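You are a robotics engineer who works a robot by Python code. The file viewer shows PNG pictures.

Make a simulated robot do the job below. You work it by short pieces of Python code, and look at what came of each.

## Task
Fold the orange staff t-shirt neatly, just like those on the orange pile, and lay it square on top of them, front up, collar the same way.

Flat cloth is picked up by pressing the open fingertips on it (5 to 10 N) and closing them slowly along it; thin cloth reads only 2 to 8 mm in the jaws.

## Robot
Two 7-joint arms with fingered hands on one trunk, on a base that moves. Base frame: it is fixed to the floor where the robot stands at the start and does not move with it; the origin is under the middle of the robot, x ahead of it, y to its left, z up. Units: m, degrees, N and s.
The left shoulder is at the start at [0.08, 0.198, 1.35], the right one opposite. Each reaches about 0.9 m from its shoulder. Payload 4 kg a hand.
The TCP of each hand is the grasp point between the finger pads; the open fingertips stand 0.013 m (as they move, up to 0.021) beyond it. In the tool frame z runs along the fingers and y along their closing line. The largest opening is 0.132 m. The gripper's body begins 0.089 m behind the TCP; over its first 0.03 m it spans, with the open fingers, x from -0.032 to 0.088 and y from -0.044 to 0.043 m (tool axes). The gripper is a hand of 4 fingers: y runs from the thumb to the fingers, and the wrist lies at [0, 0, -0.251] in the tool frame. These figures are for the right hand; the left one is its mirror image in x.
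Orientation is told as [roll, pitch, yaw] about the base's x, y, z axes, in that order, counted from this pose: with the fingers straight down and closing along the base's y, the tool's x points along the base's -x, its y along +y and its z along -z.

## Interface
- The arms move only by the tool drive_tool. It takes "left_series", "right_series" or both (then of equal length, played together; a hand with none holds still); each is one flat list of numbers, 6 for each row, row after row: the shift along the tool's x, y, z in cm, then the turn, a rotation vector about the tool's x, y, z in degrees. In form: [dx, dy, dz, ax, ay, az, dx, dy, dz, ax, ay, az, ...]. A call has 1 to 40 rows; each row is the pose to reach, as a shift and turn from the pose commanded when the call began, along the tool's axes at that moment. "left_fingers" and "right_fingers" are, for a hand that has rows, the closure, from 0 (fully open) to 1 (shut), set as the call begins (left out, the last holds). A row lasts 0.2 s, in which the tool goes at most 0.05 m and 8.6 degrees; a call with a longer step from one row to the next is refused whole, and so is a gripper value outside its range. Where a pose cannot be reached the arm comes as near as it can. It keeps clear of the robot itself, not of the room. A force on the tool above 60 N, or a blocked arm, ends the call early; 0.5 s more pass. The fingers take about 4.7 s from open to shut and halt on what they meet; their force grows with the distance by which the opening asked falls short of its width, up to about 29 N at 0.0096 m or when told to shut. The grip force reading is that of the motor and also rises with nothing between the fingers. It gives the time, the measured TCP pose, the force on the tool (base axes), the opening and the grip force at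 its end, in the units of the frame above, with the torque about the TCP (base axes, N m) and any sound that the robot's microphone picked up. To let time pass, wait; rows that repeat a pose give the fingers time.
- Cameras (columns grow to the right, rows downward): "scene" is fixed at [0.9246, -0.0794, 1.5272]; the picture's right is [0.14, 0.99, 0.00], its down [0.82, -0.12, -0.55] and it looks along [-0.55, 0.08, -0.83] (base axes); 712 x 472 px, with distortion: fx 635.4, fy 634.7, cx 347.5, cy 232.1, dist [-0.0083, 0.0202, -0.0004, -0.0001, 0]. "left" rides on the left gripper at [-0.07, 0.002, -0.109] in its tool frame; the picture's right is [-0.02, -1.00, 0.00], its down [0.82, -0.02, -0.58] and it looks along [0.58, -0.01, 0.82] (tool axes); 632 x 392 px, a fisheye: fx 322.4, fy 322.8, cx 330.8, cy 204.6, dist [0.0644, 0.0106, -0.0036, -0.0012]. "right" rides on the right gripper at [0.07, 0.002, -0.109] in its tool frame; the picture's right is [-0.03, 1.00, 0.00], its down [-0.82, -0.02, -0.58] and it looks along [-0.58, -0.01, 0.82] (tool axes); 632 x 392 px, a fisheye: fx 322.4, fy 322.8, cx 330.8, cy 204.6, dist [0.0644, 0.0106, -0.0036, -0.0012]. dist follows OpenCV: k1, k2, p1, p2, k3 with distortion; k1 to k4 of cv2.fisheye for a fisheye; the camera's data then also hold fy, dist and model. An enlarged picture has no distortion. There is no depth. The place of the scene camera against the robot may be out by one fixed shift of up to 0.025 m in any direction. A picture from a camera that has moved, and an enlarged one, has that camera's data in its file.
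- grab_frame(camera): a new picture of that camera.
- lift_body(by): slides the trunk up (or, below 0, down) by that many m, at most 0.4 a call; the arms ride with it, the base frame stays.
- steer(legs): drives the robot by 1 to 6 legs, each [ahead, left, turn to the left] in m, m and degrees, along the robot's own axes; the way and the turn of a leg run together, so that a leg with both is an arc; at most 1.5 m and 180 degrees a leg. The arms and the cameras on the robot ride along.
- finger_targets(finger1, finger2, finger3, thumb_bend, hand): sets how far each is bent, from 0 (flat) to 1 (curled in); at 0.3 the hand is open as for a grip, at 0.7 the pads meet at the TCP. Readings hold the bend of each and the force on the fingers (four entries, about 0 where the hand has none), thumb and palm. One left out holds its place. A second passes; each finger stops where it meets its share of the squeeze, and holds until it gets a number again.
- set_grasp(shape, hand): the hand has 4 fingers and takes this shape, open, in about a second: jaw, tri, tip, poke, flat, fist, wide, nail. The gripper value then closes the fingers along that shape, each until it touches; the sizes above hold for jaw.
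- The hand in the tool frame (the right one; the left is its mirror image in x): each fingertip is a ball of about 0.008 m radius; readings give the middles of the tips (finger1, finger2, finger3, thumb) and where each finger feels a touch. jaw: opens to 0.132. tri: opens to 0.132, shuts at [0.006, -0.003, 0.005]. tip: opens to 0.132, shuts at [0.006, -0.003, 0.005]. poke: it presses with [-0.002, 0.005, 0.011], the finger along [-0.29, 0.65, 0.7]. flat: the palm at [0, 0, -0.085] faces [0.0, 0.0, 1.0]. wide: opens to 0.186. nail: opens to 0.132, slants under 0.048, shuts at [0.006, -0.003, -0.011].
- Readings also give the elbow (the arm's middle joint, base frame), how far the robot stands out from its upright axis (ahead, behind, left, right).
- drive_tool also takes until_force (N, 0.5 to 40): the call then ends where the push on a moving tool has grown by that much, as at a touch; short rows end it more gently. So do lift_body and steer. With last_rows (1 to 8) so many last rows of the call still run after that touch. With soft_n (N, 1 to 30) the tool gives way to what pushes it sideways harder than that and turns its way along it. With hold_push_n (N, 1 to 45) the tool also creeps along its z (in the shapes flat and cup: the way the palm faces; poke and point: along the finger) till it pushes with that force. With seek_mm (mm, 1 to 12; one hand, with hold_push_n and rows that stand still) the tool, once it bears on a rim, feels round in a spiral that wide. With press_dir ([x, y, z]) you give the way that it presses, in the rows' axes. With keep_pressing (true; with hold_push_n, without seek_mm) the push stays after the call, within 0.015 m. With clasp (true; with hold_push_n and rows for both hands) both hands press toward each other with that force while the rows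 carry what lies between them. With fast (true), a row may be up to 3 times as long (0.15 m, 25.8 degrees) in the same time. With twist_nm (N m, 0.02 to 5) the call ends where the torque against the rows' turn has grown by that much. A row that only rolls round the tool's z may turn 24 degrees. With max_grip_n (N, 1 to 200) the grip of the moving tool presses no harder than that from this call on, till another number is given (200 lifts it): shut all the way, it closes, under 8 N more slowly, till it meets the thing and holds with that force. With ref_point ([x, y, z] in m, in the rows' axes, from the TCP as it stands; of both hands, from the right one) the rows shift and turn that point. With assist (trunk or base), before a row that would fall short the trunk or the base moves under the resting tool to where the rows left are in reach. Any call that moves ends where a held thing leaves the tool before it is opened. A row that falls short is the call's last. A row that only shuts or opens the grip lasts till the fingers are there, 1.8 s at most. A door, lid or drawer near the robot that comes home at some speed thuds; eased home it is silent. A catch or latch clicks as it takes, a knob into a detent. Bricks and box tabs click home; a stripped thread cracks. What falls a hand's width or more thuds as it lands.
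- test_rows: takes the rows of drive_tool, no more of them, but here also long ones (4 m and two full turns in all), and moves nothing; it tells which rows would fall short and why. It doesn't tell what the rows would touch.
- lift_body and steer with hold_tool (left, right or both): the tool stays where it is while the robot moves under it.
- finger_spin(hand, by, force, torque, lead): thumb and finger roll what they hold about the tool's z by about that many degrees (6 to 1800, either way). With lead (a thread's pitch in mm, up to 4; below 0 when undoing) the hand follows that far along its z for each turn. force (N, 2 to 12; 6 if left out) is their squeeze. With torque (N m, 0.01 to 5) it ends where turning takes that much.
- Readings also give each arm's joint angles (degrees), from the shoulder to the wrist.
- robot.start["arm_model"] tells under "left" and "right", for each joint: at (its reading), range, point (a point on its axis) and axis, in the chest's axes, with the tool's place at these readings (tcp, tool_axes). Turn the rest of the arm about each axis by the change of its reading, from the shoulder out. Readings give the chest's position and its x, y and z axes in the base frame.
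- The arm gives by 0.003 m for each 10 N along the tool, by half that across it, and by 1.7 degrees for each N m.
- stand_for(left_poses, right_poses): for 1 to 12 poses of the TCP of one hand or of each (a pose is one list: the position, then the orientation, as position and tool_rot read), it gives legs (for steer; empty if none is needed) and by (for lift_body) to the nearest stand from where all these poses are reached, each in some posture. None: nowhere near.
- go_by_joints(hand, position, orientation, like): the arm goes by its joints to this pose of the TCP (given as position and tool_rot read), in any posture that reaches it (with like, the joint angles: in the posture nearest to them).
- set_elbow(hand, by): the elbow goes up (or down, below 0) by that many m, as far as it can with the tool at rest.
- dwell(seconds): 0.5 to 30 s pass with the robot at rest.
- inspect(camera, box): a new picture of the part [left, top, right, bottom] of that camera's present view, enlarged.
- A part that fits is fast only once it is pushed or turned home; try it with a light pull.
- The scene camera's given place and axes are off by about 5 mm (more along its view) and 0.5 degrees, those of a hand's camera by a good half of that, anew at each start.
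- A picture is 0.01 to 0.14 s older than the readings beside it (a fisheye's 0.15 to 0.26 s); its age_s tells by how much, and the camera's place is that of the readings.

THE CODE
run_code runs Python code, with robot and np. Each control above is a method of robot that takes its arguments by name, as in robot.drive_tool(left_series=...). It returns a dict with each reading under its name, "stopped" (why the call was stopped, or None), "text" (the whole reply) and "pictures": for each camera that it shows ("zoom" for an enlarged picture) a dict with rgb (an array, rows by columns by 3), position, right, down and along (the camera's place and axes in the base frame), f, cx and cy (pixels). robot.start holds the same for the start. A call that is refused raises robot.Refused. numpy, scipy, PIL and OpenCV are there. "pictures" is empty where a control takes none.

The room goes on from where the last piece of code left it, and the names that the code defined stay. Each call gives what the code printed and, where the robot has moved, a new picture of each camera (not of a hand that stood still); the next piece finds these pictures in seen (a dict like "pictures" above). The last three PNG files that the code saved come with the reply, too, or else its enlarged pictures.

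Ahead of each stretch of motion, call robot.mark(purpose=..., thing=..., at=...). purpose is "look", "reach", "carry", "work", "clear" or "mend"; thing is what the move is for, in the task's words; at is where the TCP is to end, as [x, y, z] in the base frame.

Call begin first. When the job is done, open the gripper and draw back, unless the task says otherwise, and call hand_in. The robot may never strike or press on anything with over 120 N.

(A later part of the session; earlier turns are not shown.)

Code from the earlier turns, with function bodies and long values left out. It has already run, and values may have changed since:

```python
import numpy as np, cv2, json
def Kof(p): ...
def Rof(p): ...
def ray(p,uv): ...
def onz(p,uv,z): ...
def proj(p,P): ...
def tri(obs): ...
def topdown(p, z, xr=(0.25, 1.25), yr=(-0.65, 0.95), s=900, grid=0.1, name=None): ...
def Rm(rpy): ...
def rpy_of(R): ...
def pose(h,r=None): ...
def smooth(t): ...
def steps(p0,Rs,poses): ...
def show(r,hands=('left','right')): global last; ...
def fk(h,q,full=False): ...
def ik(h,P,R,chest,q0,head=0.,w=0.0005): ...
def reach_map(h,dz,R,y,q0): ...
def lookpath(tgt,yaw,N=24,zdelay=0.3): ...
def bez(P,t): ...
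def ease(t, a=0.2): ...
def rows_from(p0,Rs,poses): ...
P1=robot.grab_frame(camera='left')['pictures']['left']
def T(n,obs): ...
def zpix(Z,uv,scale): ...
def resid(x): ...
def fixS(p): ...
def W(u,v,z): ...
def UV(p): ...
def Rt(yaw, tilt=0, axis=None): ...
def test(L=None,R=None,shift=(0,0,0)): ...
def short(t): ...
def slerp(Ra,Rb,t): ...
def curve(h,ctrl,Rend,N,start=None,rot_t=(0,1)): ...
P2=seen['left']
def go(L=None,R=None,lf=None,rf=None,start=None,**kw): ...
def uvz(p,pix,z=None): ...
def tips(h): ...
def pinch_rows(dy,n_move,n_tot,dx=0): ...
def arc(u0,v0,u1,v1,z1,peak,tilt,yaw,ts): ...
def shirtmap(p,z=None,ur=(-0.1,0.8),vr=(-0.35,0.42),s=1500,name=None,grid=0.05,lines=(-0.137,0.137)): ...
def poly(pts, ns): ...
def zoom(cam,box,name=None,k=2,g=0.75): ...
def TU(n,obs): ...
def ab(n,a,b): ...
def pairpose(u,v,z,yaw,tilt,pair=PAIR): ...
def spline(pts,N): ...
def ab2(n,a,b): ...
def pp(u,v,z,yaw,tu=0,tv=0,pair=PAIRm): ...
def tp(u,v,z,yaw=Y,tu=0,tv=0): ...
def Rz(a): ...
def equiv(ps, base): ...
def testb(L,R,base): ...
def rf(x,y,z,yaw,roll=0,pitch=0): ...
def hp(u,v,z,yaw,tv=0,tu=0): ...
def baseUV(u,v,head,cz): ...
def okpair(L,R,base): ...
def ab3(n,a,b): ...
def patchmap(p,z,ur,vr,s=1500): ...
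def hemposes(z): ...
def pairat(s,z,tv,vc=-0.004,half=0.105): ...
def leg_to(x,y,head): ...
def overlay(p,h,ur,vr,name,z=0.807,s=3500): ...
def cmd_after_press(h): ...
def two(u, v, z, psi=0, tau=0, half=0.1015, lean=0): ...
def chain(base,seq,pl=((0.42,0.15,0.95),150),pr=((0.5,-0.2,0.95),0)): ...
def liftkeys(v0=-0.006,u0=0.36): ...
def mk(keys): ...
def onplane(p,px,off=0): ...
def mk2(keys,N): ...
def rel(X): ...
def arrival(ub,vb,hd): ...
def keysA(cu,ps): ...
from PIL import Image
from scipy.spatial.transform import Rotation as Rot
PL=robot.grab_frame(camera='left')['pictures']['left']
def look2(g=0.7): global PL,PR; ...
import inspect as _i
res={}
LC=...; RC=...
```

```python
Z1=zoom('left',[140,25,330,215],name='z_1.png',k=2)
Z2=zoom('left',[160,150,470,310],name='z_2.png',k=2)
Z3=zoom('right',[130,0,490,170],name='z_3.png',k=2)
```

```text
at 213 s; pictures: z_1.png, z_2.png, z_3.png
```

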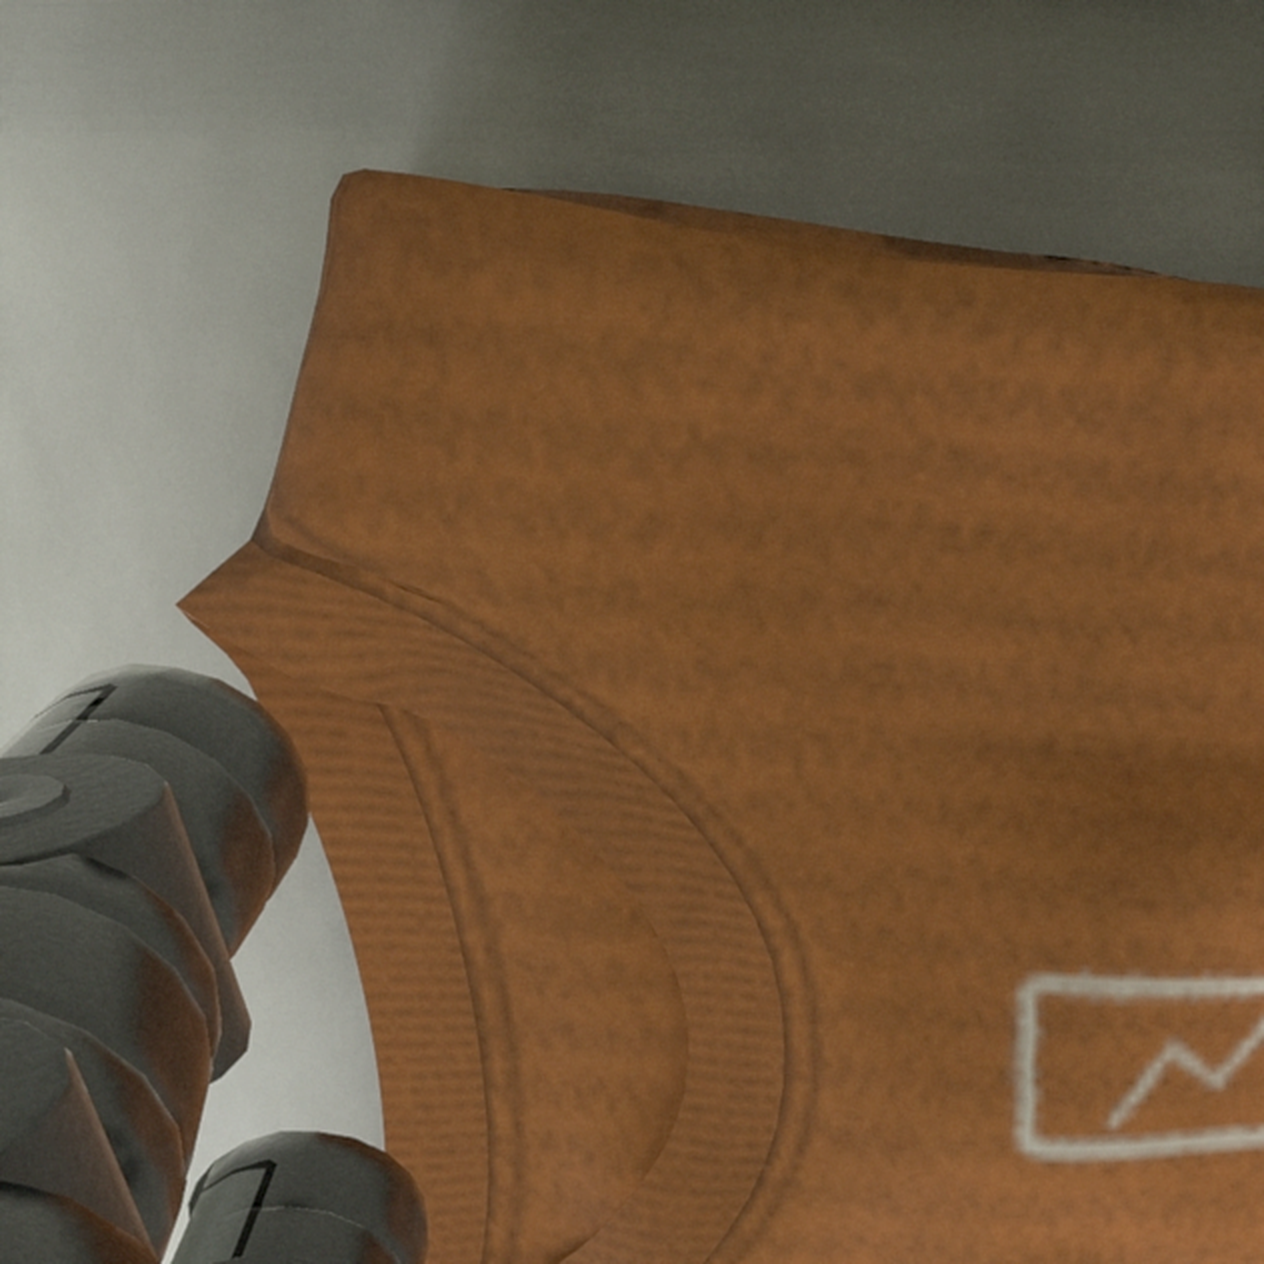

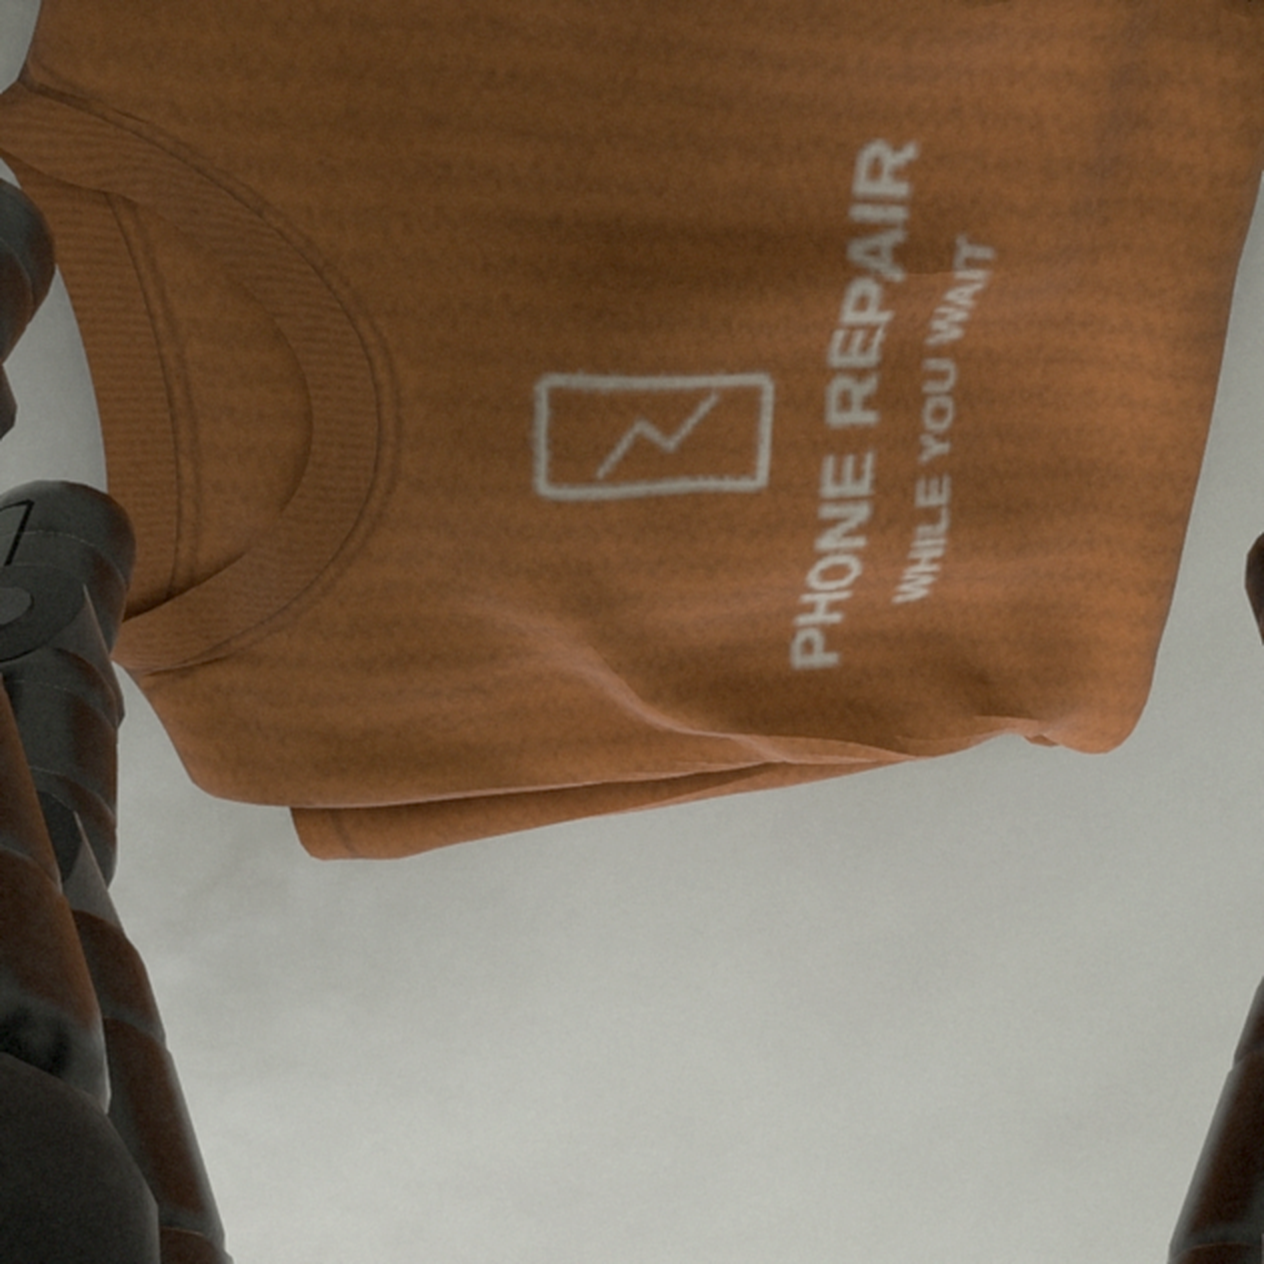

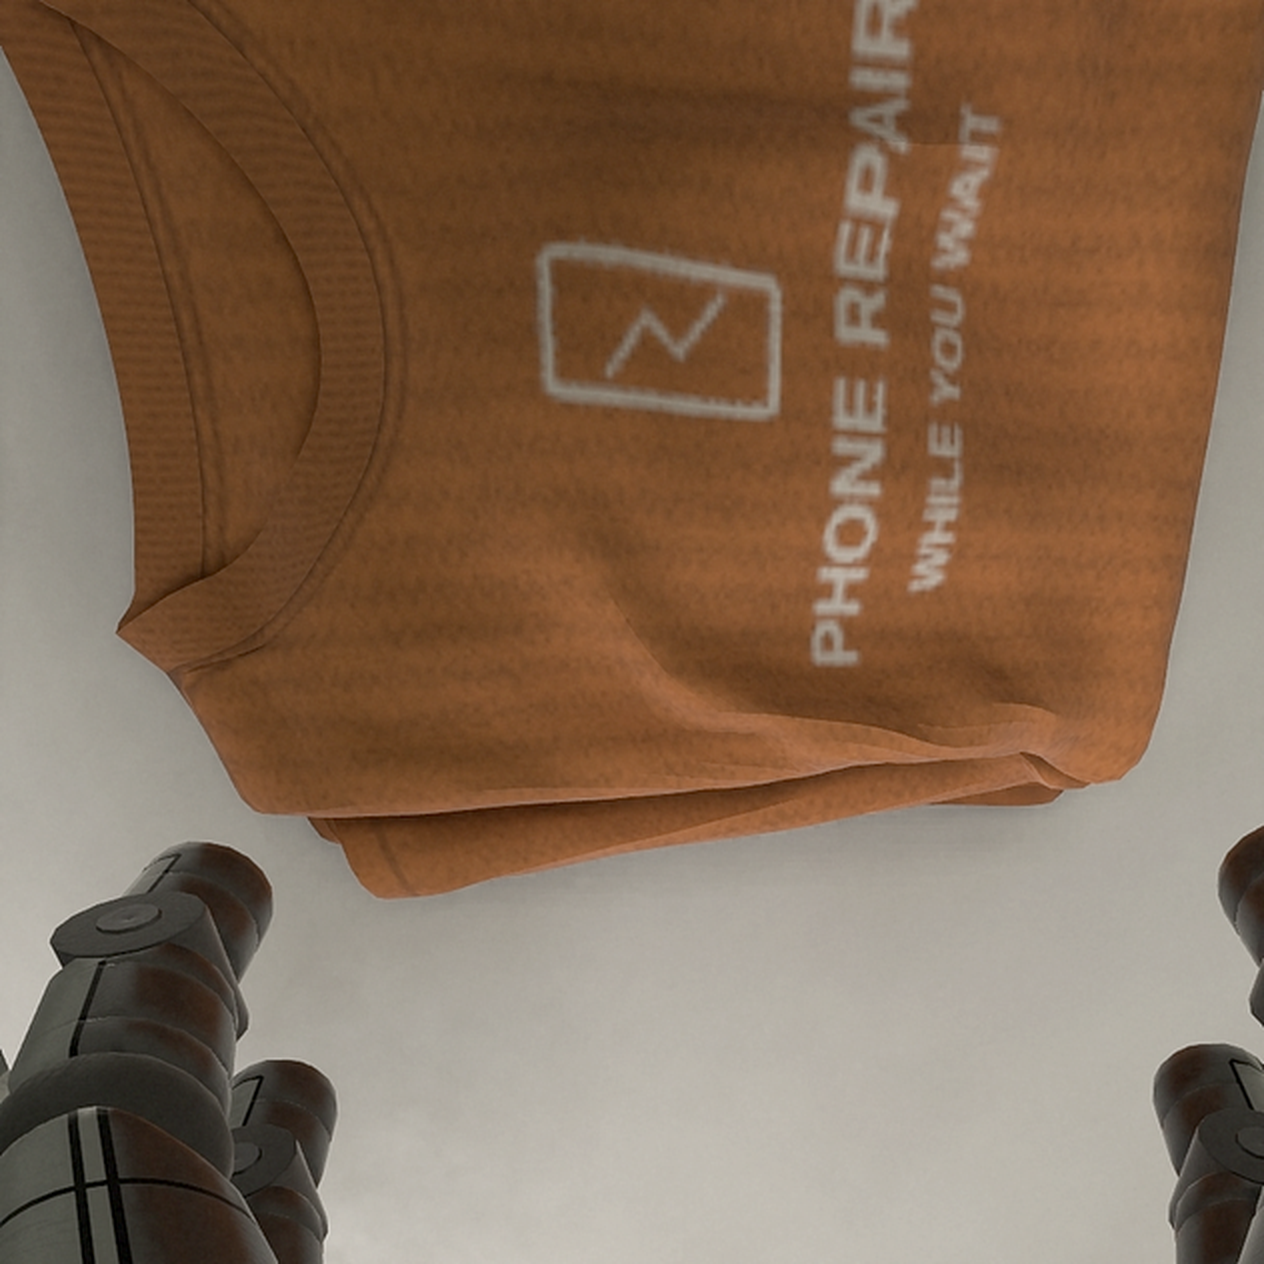

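```python
print(Z2['rgb'].shape)
h2=lambda p:(p[0]/2,p[1]/2)
pts={'logo a':((541,381),(543,252)),'logo b':((544,493),(551,394)),'logo c':((767,380),(775,283)),'logo d':((761,485),(772,413)),
'P':((795,666),(815,662)),'W':((897,600),(912,590)),'T':((995,250),(1002,118)),'collar seam R':((143,678),(182,678)),'R shoulder':((205,790),(255,808)),
'hem R':((318,857),(383,897)),'fold R':((1110,750),(1122,778)),'neck':((381,430),(385,360)),'crease':((665,722),(690,715)),'notch':((1010,730),(1022,752))}
for n,(a,b) in pts.items(): TU(n,[(Z2,h2(a)),(Z3,h2(b))])
for z in (0.84,0.85,0.86):
    print(z,'Lsh',np.round(uvz(Z1,(172,88),z),3),'Ltip',np.round(uvz(Z1,(88,302),z),3),'Rtip',np.round(uvz(Z3,(58,316),z),3),'fold L',np.round(uvz(PL,(477,74),z),3))
Z4=zoom('left',[320,30,490,130],name='z_4.png',k=2)
```

```text
(632, 632, 3)
logo a [ 0.9626 -0.059   0.857 ] [0.0028 0.0028]
logo b [ 0.9281 -0.0601  0.8616] [0.0024 0.0024]
logo c [0.9578 0.011  0.8495] [0.0025 0.0025]
logo d [0.9239 0.0092 0.8544] [0.0022 0.0022]
P [0.8499 0.0258 0.8488] [0.0021 0.0021]
W [0.8721 0.0624 0.845 ] [0.002 0.002]
T [0.9972 0.0808 0.8485] [0.0021 0.0021]
collar seam R [ 0.8525 -0.1965  0.8315] [0.0029 0.0029]
R shoulder [ 0.808  -0.1819  0.8371] [0.0033 0.0033]
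hem R [ 0.7705 -0.1461  0.8338] [0.0052 0.0052]
fold R [0.8023 0.1526 0.8509] [0.0015 0.0015]
neck [ 0.9412 -0.1097  0.8372] [0.0021 0.0021]
crease [ 0.8346 -0.0214  0.8551] [0.0022 0.0022]
notch [0.8141 0.1105 0.8486] [0.0011 0.0011]
0.84 Lsh [[ 1.101 -0.168]] Ltip [[ 1.033 -0.21 ]] Rtip [[ 0.868 -0.207]] fold L [[1.072 0.169]]
0.85 Lsh [[ 1.101 -0.165]] Ltip [[ 1.035 -0.206]] Rtip [[ 0.868 -0.203]] fold L [[1.072 0.162]]
0.86 Lsh [[ 1.1   -0.163]] Ltip [[ 1.036 -0.202]] Rtip [[ 0.868 -0.198]] fold L [[1.072 0.156]]
at 213 s; pictures: z_4.png
```

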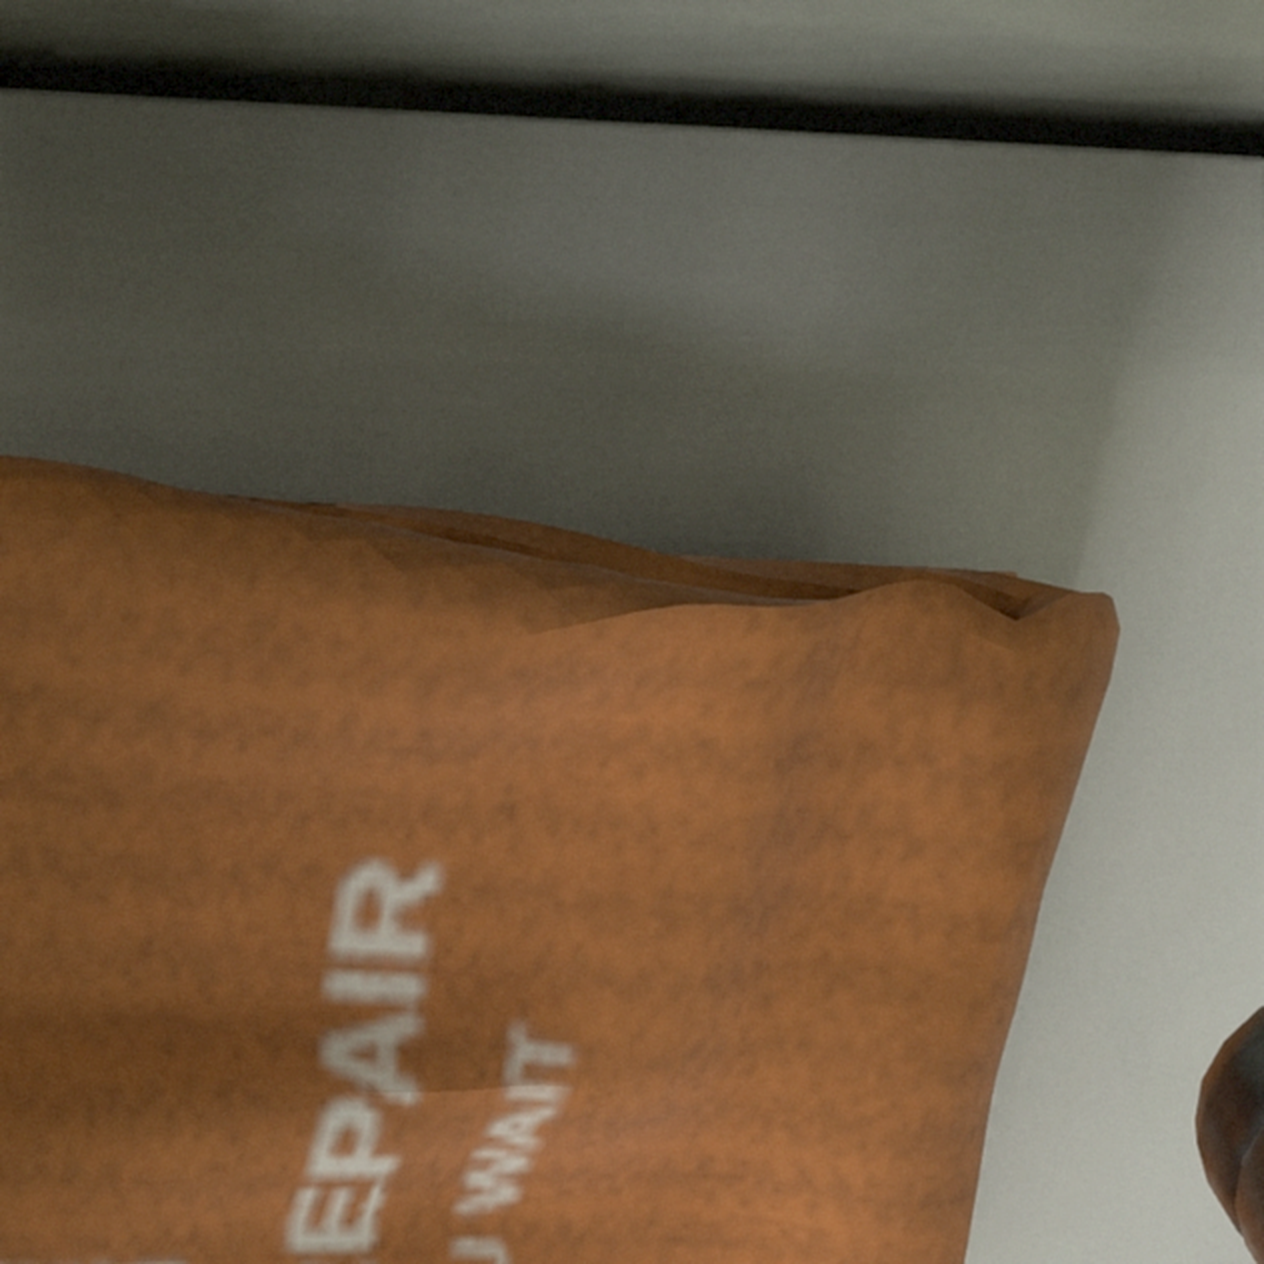

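```python
import os,glob
fs=sorted(glob.glob('*.png'),key=os.path.getmtime); print(fs)
for k,v in list(globals().items()):
    if isinstance(v,dict) and 'rgb' in v and 'position' in v:
        print(k,np.round(UV(np.array(v['position'])),3),np.round(v['along'],2),v['rgb'].shape)
    elif isinstance(v,dict) and any(isinstance(x,dict) and 'rgb' in x for x in v.values()):
        print(k,{a:np.round(UV(np.array(x['position'])),2).tolist() for a,x in v.items() if isinstance(x,dict) and 'rgb' in x})
for z in (0.815,0.83): print(z,np.round(uvz(Z3,(155,410),z),3),np.round(uvz(Z3,(168,421),z),3),np.round(uvz(Z3,(527,401),z),3))
```

```text
['s0_scene.png', 's0_right.png', 's0_left.png', 'z3.png', 't3.png', 'z1.png', 'z2.png', 't1.png', 't2.png', 'cur_scene.png', 'mapR.png', 'z_scene.png', 'z_left.png', 'z_right.png', 'cur_left.png', 'cur_right.png', 'mapL.png', 'z_1.png', 'z_2.png', 'z_3.png', 'z_4.png']
seen {'scene': [0.24, 0.2, 1.53], 'right': [0.87, -0.06, 1.2], 'left': [1.08, -0.07, 1.2]}
P0 {'scene': [0.24, 0.2, 1.53], 'right': [0.19, -0.45, 1.11], 'left': [0.54, -0.3, 1.11]}
P1 [ 0.864 -0.225  1.21 ] [ 0.58 -0.01 -0.82] (392, 632, 3)
Z1 [ 1.082 -0.069  1.197] [ 0.17 -0.43 -0.88] (632, 632, 3)
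Z2 [ 1.082 -0.069  1.197] [ 0.17 -0.43 -0.88] (632, 632, 3)
S [0.237 0.203 1.527] [-0.55  0.08 -0.83] (472, 712, 3)
Ll [ 0.541 -0.297  1.107] [-0.58 -0.02 -0.82] (392, 632, 3)
Z0 [ 0.187 -0.446  1.108] [ 0.58 -0.02 -0.82] (632, 632, 3)
za [ 0.188 -0.446  1.108] [ 0.58 -0.02 -0.82] (632, 632, 3)
zb [0.237 0.203 1.527] [-0.55  0.08 -0.83] (475, 712, 3)
zc [ 0.188 -0.446  1.108] [ 0.58 -0.02 -0.82] (632, 632, 3)
P2 [ 0.822 -0.092  1.209] [ 0.58 -0.01 -0.82] (392, 632, 3)
R2 [ 0.144 -0.311  1.108] [ 0.57 -0.02 -0.82] (392, 632, 3)
Z3 [ 0.871 -0.06   1.196] [ 0.15 -0.43 -0.89] (632, 632, 3)
sc [0.246 0.191 1.504] [-0.55  0.08 -0.83] (472, 712, 3)
Za [0.246 0.191 1.504] [-0.55  0.08 -0.83] (475, 712, 3)
Zb [0.6   0.08  1.036] [ 0.16 -0.57 -0.81] (632, 632, 3)
Zc [-0.034  0.026  1.039] [-0.02  0.58 -0.82] (632, 632, 3)
Zd [ 0.499 -0.115  0.98 ] [ 0.29  0.03 -0.96] (632, 632, 3)
Ze [0.246 0.191 1.504] [-0.55  0.08 -0.83] (475, 712, 3)
Zf [ 0.631 -0.304  1.26 ] [ 0.79 -0.21 -0.57] (632, 632, 3)
Zg [0.36  0.03  0.928] [ 0.57  0.11 -0.81] (632, 632, 3)
Zh [0.246 0.191 1.504] [-0.55  0.08 -0.83] (475, 712, 3)
Zi [-0.037 -0.204  0.964] [-0.02  0.57 -0.82] (632, 632, 3)
pl_ [ 0.631 -0.304  1.26 ] [ 0.79 -0.21 -0.57] (392, 632, 3)
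Ze2 [0.246 0.191 1.504] [-0.55  0.08 -0.83] (475, 712, 3)
pr_ [0.35  0.025 0.977] [ 0.57  0.11 -0.81] (392, 632, 3)
PL [ 1.082 -0.069  1.197] [ 0.17 -0.43 -0.88] (392, 632, 3)
PR [ 0.871 -0.06   1.196] [ 0.15 -0.43 -0.89] (392, 632, 3)
ZL [1.097 0.163 0.983] [-0.29 -0.48 -0.83] (632, 632, 3)
ZR [0.887 0.171 0.982] [-0.32 -0.49 -0.81] (632, 632, 3)
Z4 [ 1.082 -0.069  1.197] [ 0.17 -0.43 -0.88] (632, 632, 3)
0.815 [[ 0.798 -0.167]] [[ 0.789 -0.159]] [[0.786 0.146]]
0.83 [[ 0.801 -0.162]] [[ 0.792 -0.155]] [[0.79  0.138]]
at 213 s; pictures: none, as the robot has not moved
```

```python
import cv2
shirtmap(P2,0.832,(0.72,1.16),(-0.28,0.22),name='m_a.png',lines=())
shirtmap(P1,0.832,(0.72,1.16),(-0.28,0.22),name='m_b.png',lines=())
shirtmap(PL,0.842,(0.72,1.16),(-0.28,0.22),name='m_c.png',lines=())
ims=[np.array(Image.open(n).convert('RGB')) for n in ('m_a.png','m_b.png','m_c.png')]
Image.fromarray(np.hstack(ims)).save('m_all.png')
for n in ('m_a.png','m_b.png','m_c.png'): os.remove(n)
```

```text
at 213 s; pictures: m_all.png
```

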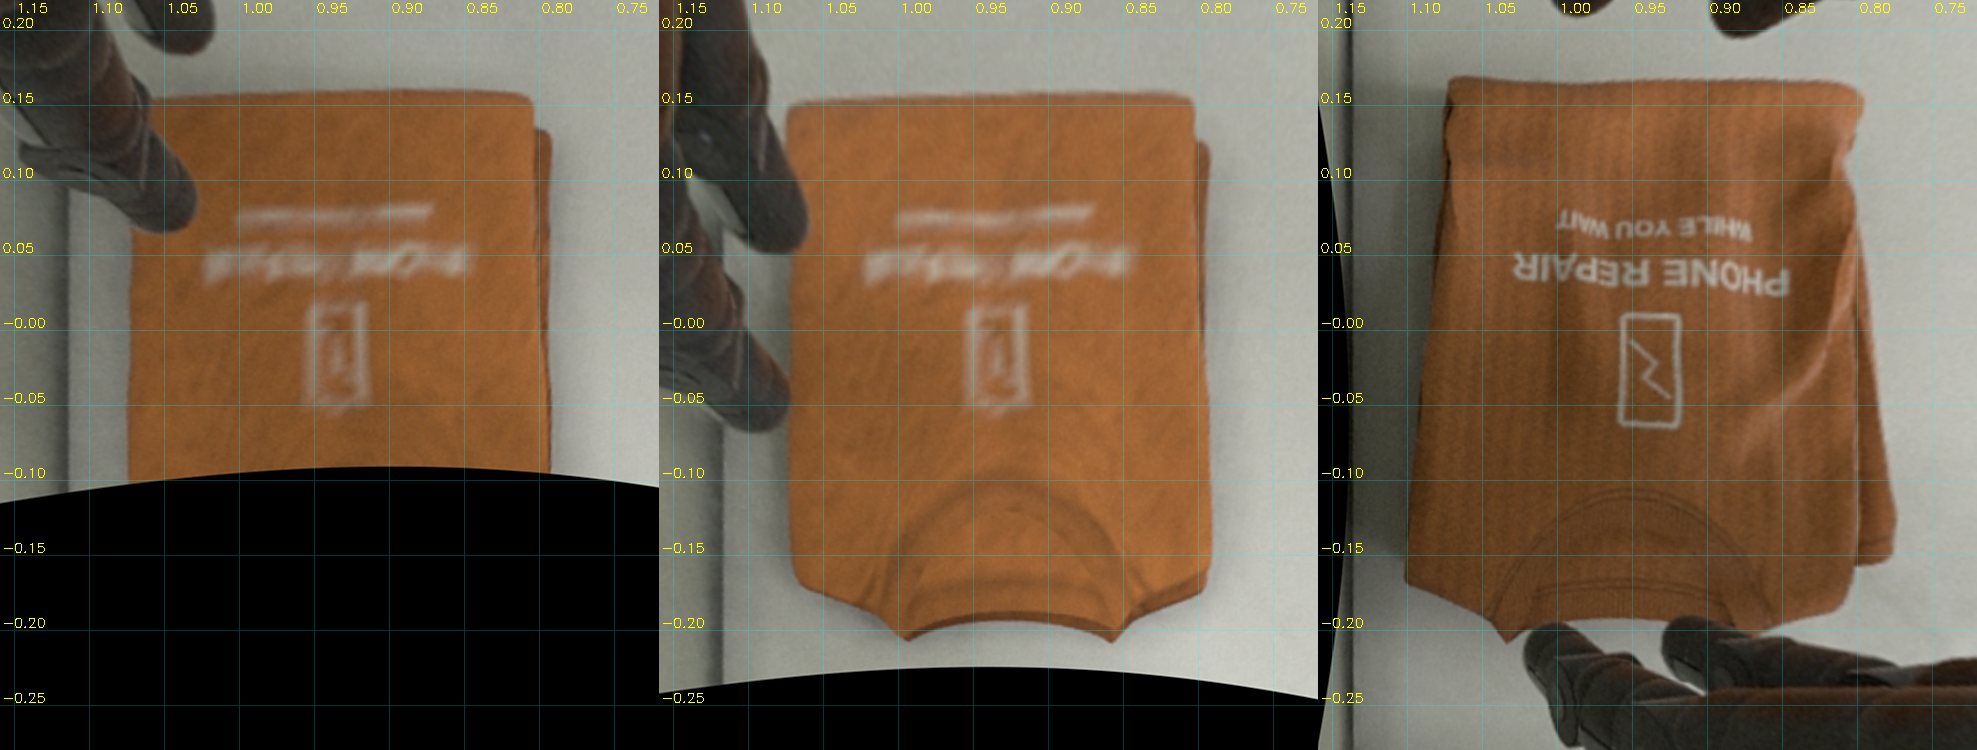

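```python
def hpz(h,u,v,z,psi,tau,lean):
    a=two(0,0,z,psi,tau,half=0.0,lean=lean)
    R=a[0][1] if h=='left' else a[1][1]
    return (np.array(W(u,v,z)),R)
def tipsAt(h,P,shape='shut'):
    p,R=P
    T=np.array([[0.018,0.008,0.005],[-0.018,0.008,0.005],[-0.018,-0.008,0.005],[0.018,-0.008,0.005]])
    return np.round([UV(p+R@t) for t in T],4)
TAU=15
PLs=hpz('left',1.042,-0.166,0.852,-88.7,TAU,9); PRs=hpz('right',0.866,-0.166,0.852,-88.7,TAU,9)
print(tipsAt('left',PLs)); print(tipsAt('right',PRs))
def seq(h,keys,N):
    return [hpz(h,*k) for k in spline(keys,N)]
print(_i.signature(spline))
for db in (0.13,0.17,0.21,0.25):
    kl=[(1.0296,-0.047-db,1.08,-88.7,9,9),(1.036,-0.18,0.96,-88.7,13,9),(1.039,-0.171,0.87,-88.7,TAU,9)]
    kr=[(0.8205,-0.043-db,1.08,-88.7,9,9),(0.85,-0.18,0.96,-88.7,13,9),(0.863,-0.171,0.87,-88.7,TAU,9)]
    L=seq('left',kl,10)+[PLs,hpz('left',1.016,-0.176,0.852,-88.7,TAU,9)]
    R=seq('right',kr,10)+[PRs,hpz('right',0.851,-0.163,0.852,-88.7,TAU,9)]
    print(db,testb(L,R,baseUV(0.77,-0.371-db,6.9,1.41))[:400])
```

```text
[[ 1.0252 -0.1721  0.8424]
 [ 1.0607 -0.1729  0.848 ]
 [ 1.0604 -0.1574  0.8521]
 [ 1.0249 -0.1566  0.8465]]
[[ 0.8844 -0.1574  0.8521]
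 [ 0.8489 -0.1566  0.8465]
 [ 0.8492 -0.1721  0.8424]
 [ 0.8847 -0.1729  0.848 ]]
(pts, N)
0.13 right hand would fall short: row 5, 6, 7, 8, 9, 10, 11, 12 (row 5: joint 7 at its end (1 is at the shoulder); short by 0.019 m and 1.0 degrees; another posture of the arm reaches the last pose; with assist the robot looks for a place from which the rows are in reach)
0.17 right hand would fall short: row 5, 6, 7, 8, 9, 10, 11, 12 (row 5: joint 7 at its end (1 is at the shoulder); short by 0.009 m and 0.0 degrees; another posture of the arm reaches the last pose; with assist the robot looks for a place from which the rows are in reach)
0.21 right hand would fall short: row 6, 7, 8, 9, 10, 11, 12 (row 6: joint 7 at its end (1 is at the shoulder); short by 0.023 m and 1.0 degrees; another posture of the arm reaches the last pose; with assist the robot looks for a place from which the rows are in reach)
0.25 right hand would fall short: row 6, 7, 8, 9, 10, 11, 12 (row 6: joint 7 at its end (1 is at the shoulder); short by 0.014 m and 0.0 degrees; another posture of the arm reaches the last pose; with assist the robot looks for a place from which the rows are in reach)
at 213 s; pictures: scene
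```

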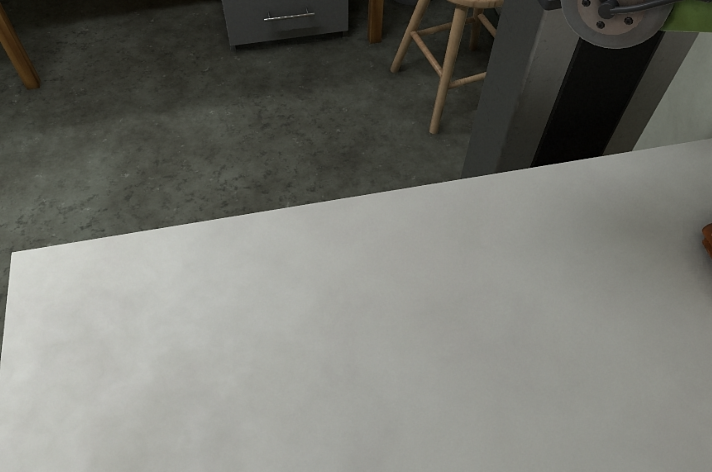

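```python
def hq(h,u,v,z,psi,tau,lean,roll=0):
    p,R=hpz(h,u,v,z,psi,tau,lean)
    return (p,R@Rot.from_rotvec([0,0,roll],degrees=True).as_matrix())
def seq(h,keys,N): return [hq(h,*k) for k in spline(keys,N)]
for roll in (-20,-30):
  print(roll,tipsAt('right',hq('right',0.866,-0.166,0.852,-88.7,TAU,9,roll)))
  for db in (0.13,0.18,0.23):
    kl=[(1.0296,-0.047-db,1.08,-88.7,9,9,0),(1.036,-0.18,0.96,-88.7,13,9,0),(1.039,-0.171,0.87,-88.7,TAU,9,0)]
    kr=[(0.8205,-0.043-db,1.08,-88.7,9,9,0),(0.85,-0.18,0.96,-88.7,13,9,roll*0.7),(0.863,-0.171,0.87,-88.7,TAU,9,roll)]
    L=seq('left',kl,10)+[PLs,hpz('left',1.016,-0.176,0.852,-88.7,TAU,9)]
    R=seq('right',kr,10)+[hq('right',0.866,-0.166,0.852,-88.7,TAU,9,roll),hq('right',0.851,-0.163,0.852,-88.7,TAU,9,roll)]
    print(db,testb(L,R,baseUV(0.77,-0.371-db,6.9,1.41))[:400])
```

```text
-20 [[ 0.8862 -0.1638  0.8507]
 [ 0.8525 -0.1512  0.8485]
 [ 0.8474 -0.1656  0.8438]
 [ 0.881  -0.1783  0.846 ]]
0.13 right hand would fall short: row 7, 8, 9, 10, 11, 12 (row 7: joint 7 at its end (1 is at the shoulder); short by 0.008 m and 0.0 degrees; another posture of the arm reaches the last pose; with assist the robot looks for a place from which the rows are in reach)
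0.18 right hand would fall short: row 10, 11, 12 (row 10: joint 7 at its end (1 is at the shoulder); short by 0.008 m and 0.0 degrees; another posture of the arm reaches the last pose; with assist the robot looks for a place from which the rows are in reach)
0.23 every row is in reach
-30 [[ 0.8862 -0.1672  0.8498]
 [ 0.855  -0.1491  0.8495]
 [ 0.8474 -0.1623  0.8447]
 [ 0.8785 -0.1804  0.845 ]]
0.13 every row is in reach
0.18 every row is in reach
0.23 every row is in reach
at 213 s; pictures: scene
```

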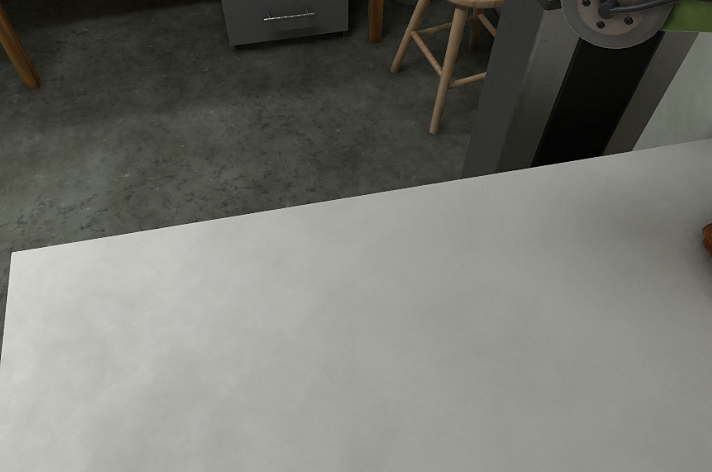

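```python
roll=-32
for db in (0.0,0.08,0.15):
    kl=[(1.0296,-0.047-db,1.08,-88.7,9,9,0),(1.031,-0.17,0.97,-88.7,13,9,0),(1.031,-0.178,0.882,-88.7,TAU,9,0)]
    kr=[(0.8205,-0.043-db,1.08,-88.7,9,9,0),(0.842,-0.17,0.97,-88.7,13,9,roll*0.75),(0.852,-0.181,0.882,-88.7,TAU,9,roll)]
    L=seq('left',kl,10)+[hq('left',1.036,-0.170,0.848,-88.7,TAU,9),hq('left',1.010,-0.178,0.848,-88.7,TAU,9)]
    R=seq('right',kr,10)+[hq('right',0.857,-0.173,0.848,-88.7,TAU,9,roll),hq('right',0.842,-0.170,0.848,-88.7,TAU,9,roll)]
    print(db,testb(L,R,baseUV(0.77,-0.371-db,6.9,1.41))[:500])
```

```text
0.0 left hand would fall short: row 4, 5, 6, 7, 8, 9, 10, 11 (row 4: the arm would meet the robot's body; short by 0.018 m and 0.0 degrees; another posture of the arm reaches the last pose; with assist the robot looks for a place from which the rows are in reach)
right hand would fall short: row 6, 7, 8, 9, 10, 11, 12 (row 6: joint 7 at its end (1 is at the shoulder); short by 0.014 m and 2.0 degrees; another posture of the arm reaches the last pose; with assist the robot looks for a place from whic
0.08 right hand would fall short: row 9, 10, 11, 12 (row 9: joint 7 at its end (1 is at the shoulder); short by 0.005 m and 0.0 degrees; another posture of the arm reaches the last pose; with assist the robot looks for a place from which the rows are in reach)
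0.15 every row is in reach
at 213 s; pictures: scene
```

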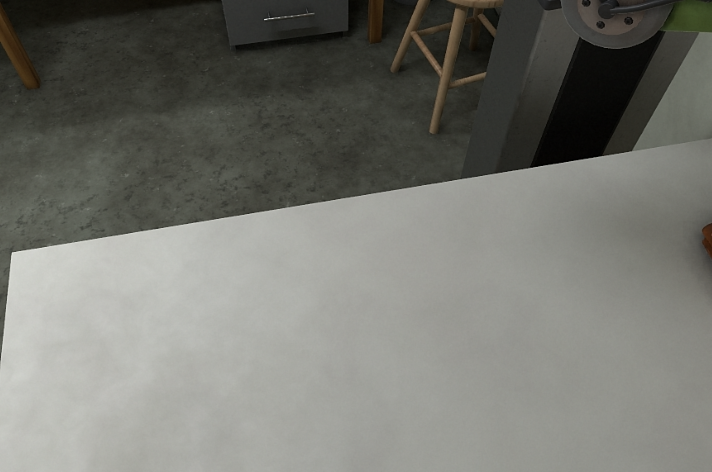

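```python
robot.mark(purpose='reach',thing='collar end of the folded orange staff t-shirt, to square it on the pile',at=[float(x) for x in W(0.857,-0.173,0.85)])
b=W(0.77,-0.371-0.17,0); leg=leg_to(b[0],b[1],6.9); print(leg)
r=robot.steer(legs=[leg]); show(r)
ul=UV(pose('left')[0]); ur=UV(pose('right')[0]); print(ul,ur)
kl=[(ul[0],ul[1],ul[2],-88.7,9,9,0),(1.030,-0.195,0.97,-88.7,13,9,0),(1.031,-0.179,0.882,-88.7,TAU,9,0)]
kr=[(ur[0],ur[1],ur[2],-88.7,9,9,0),(0.842,-0.195,0.97,-88.7,13,9,roll*0.75),(0.852,-0.182,0.882,-88.7,TAU,9,roll)]
L=seq('left',kl,21); R=seq('right',kr,21)
t=test(L,R); print(t)
look2()
shirtmap(PL,0.84,(0.72,1.16),(-0.28,0.22),name='mapL.png',lines=())
```

```text
[-0.1699, 0.0097, 0.0]
t 215.1 stopped None
left [0.4495, 0.6863, 1.0804] [-8.9, -9.1, 94.9] F [-0.7, -0.2, 1.2] gap 0.1321 grip 0.1 ff [0.1, 0.0, 0.0, 0.0, 0.0, 0.0] q [1.3, -56.8, 76.2, 106.8, 101.5, 158.3, -78.1]
right [0.4672, 0.4781, 1.0794] [9.3, 9.2, -85.2] F [0.3, -0.3, 1.0] gap 0.1318 grip 0.0 ff [0.0, 0.1, 0.0, 0.0, 0.1, 0.1] q [-42.7, -33.8, 66.5, 98.3, 105.9, 163.7, 151.6]
base [0.1468, 0.4075, 6.9] chest [0.1445, 0.4068, 1.4123]
[ 1.02952209 -0.22494819  1.0804    ] [ 0.82063427 -0.21980922  1.0794    ]
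every row is in reach
at 215 s; pictures: scene, right, left, cur_left.png, cur_right.png, mapL.png
```

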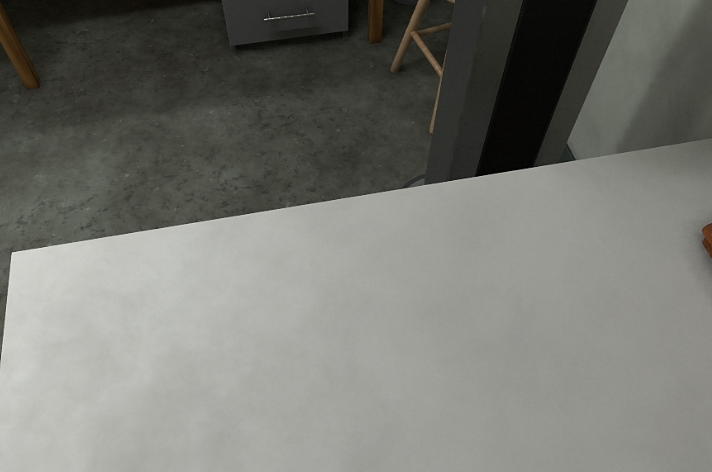

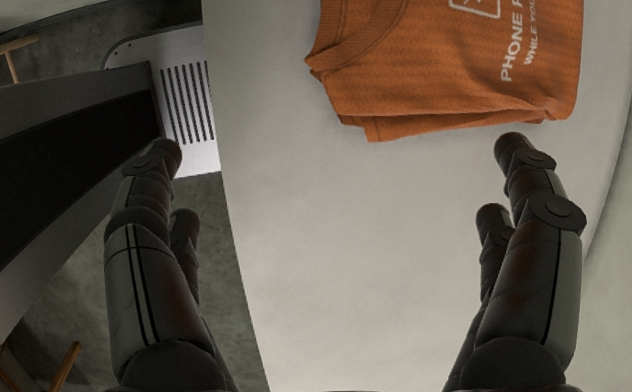

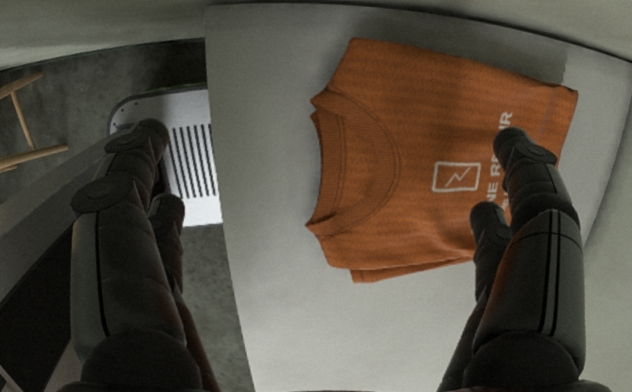

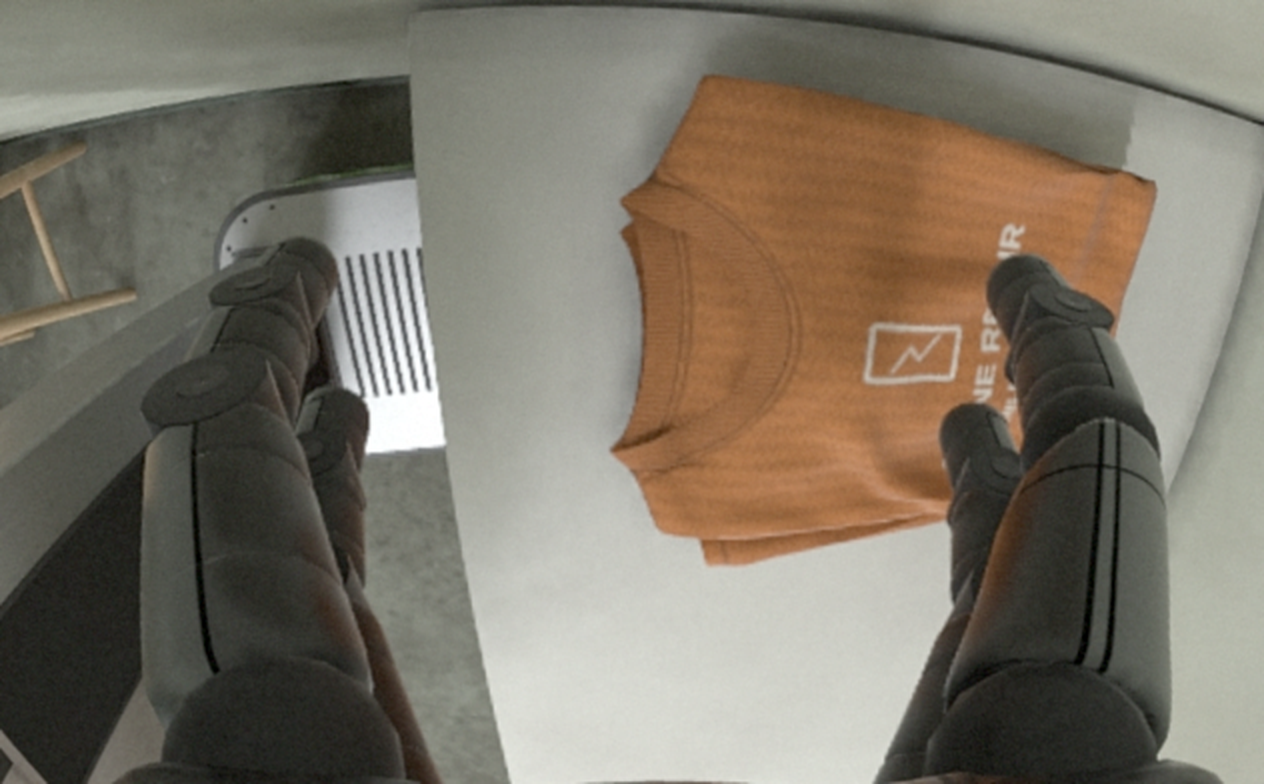

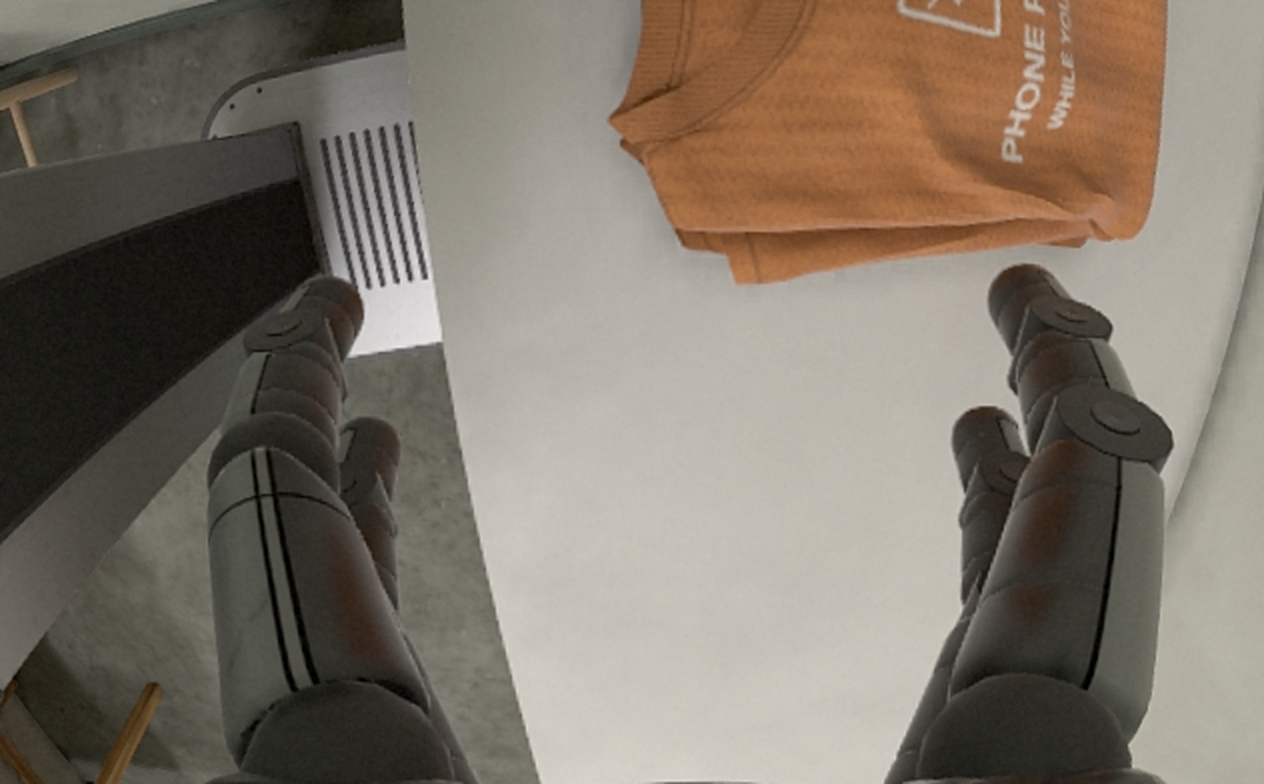

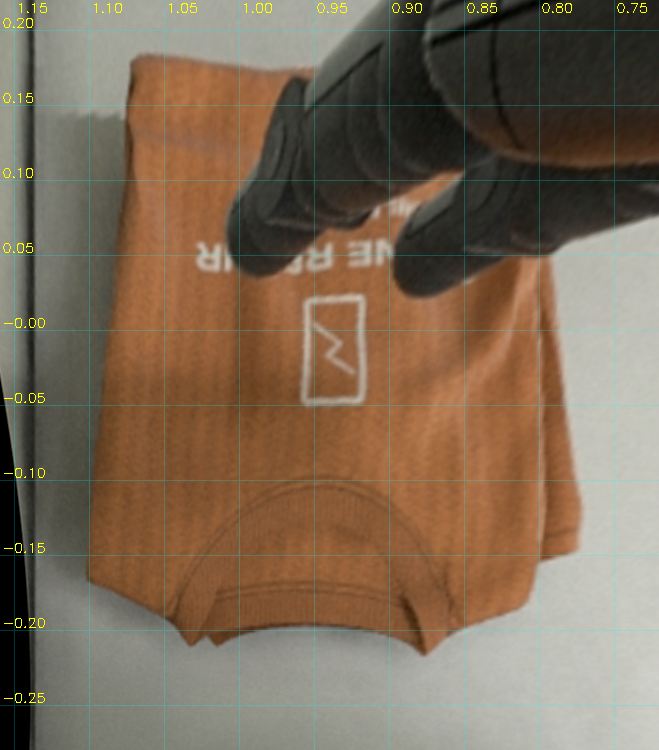

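```python
Y1=zoom('left',[290,25,420,155],name='z_1.png',k=2)
Y2=zoom('left',[290,180,410,300],name='z_2.png',k=2)
Y3=zoom('right',[290,30,420,160],name='z_3.png',k=2)
```

```text
at 215 s; pictures: z_1.png, z_2.png, z_3.png
```

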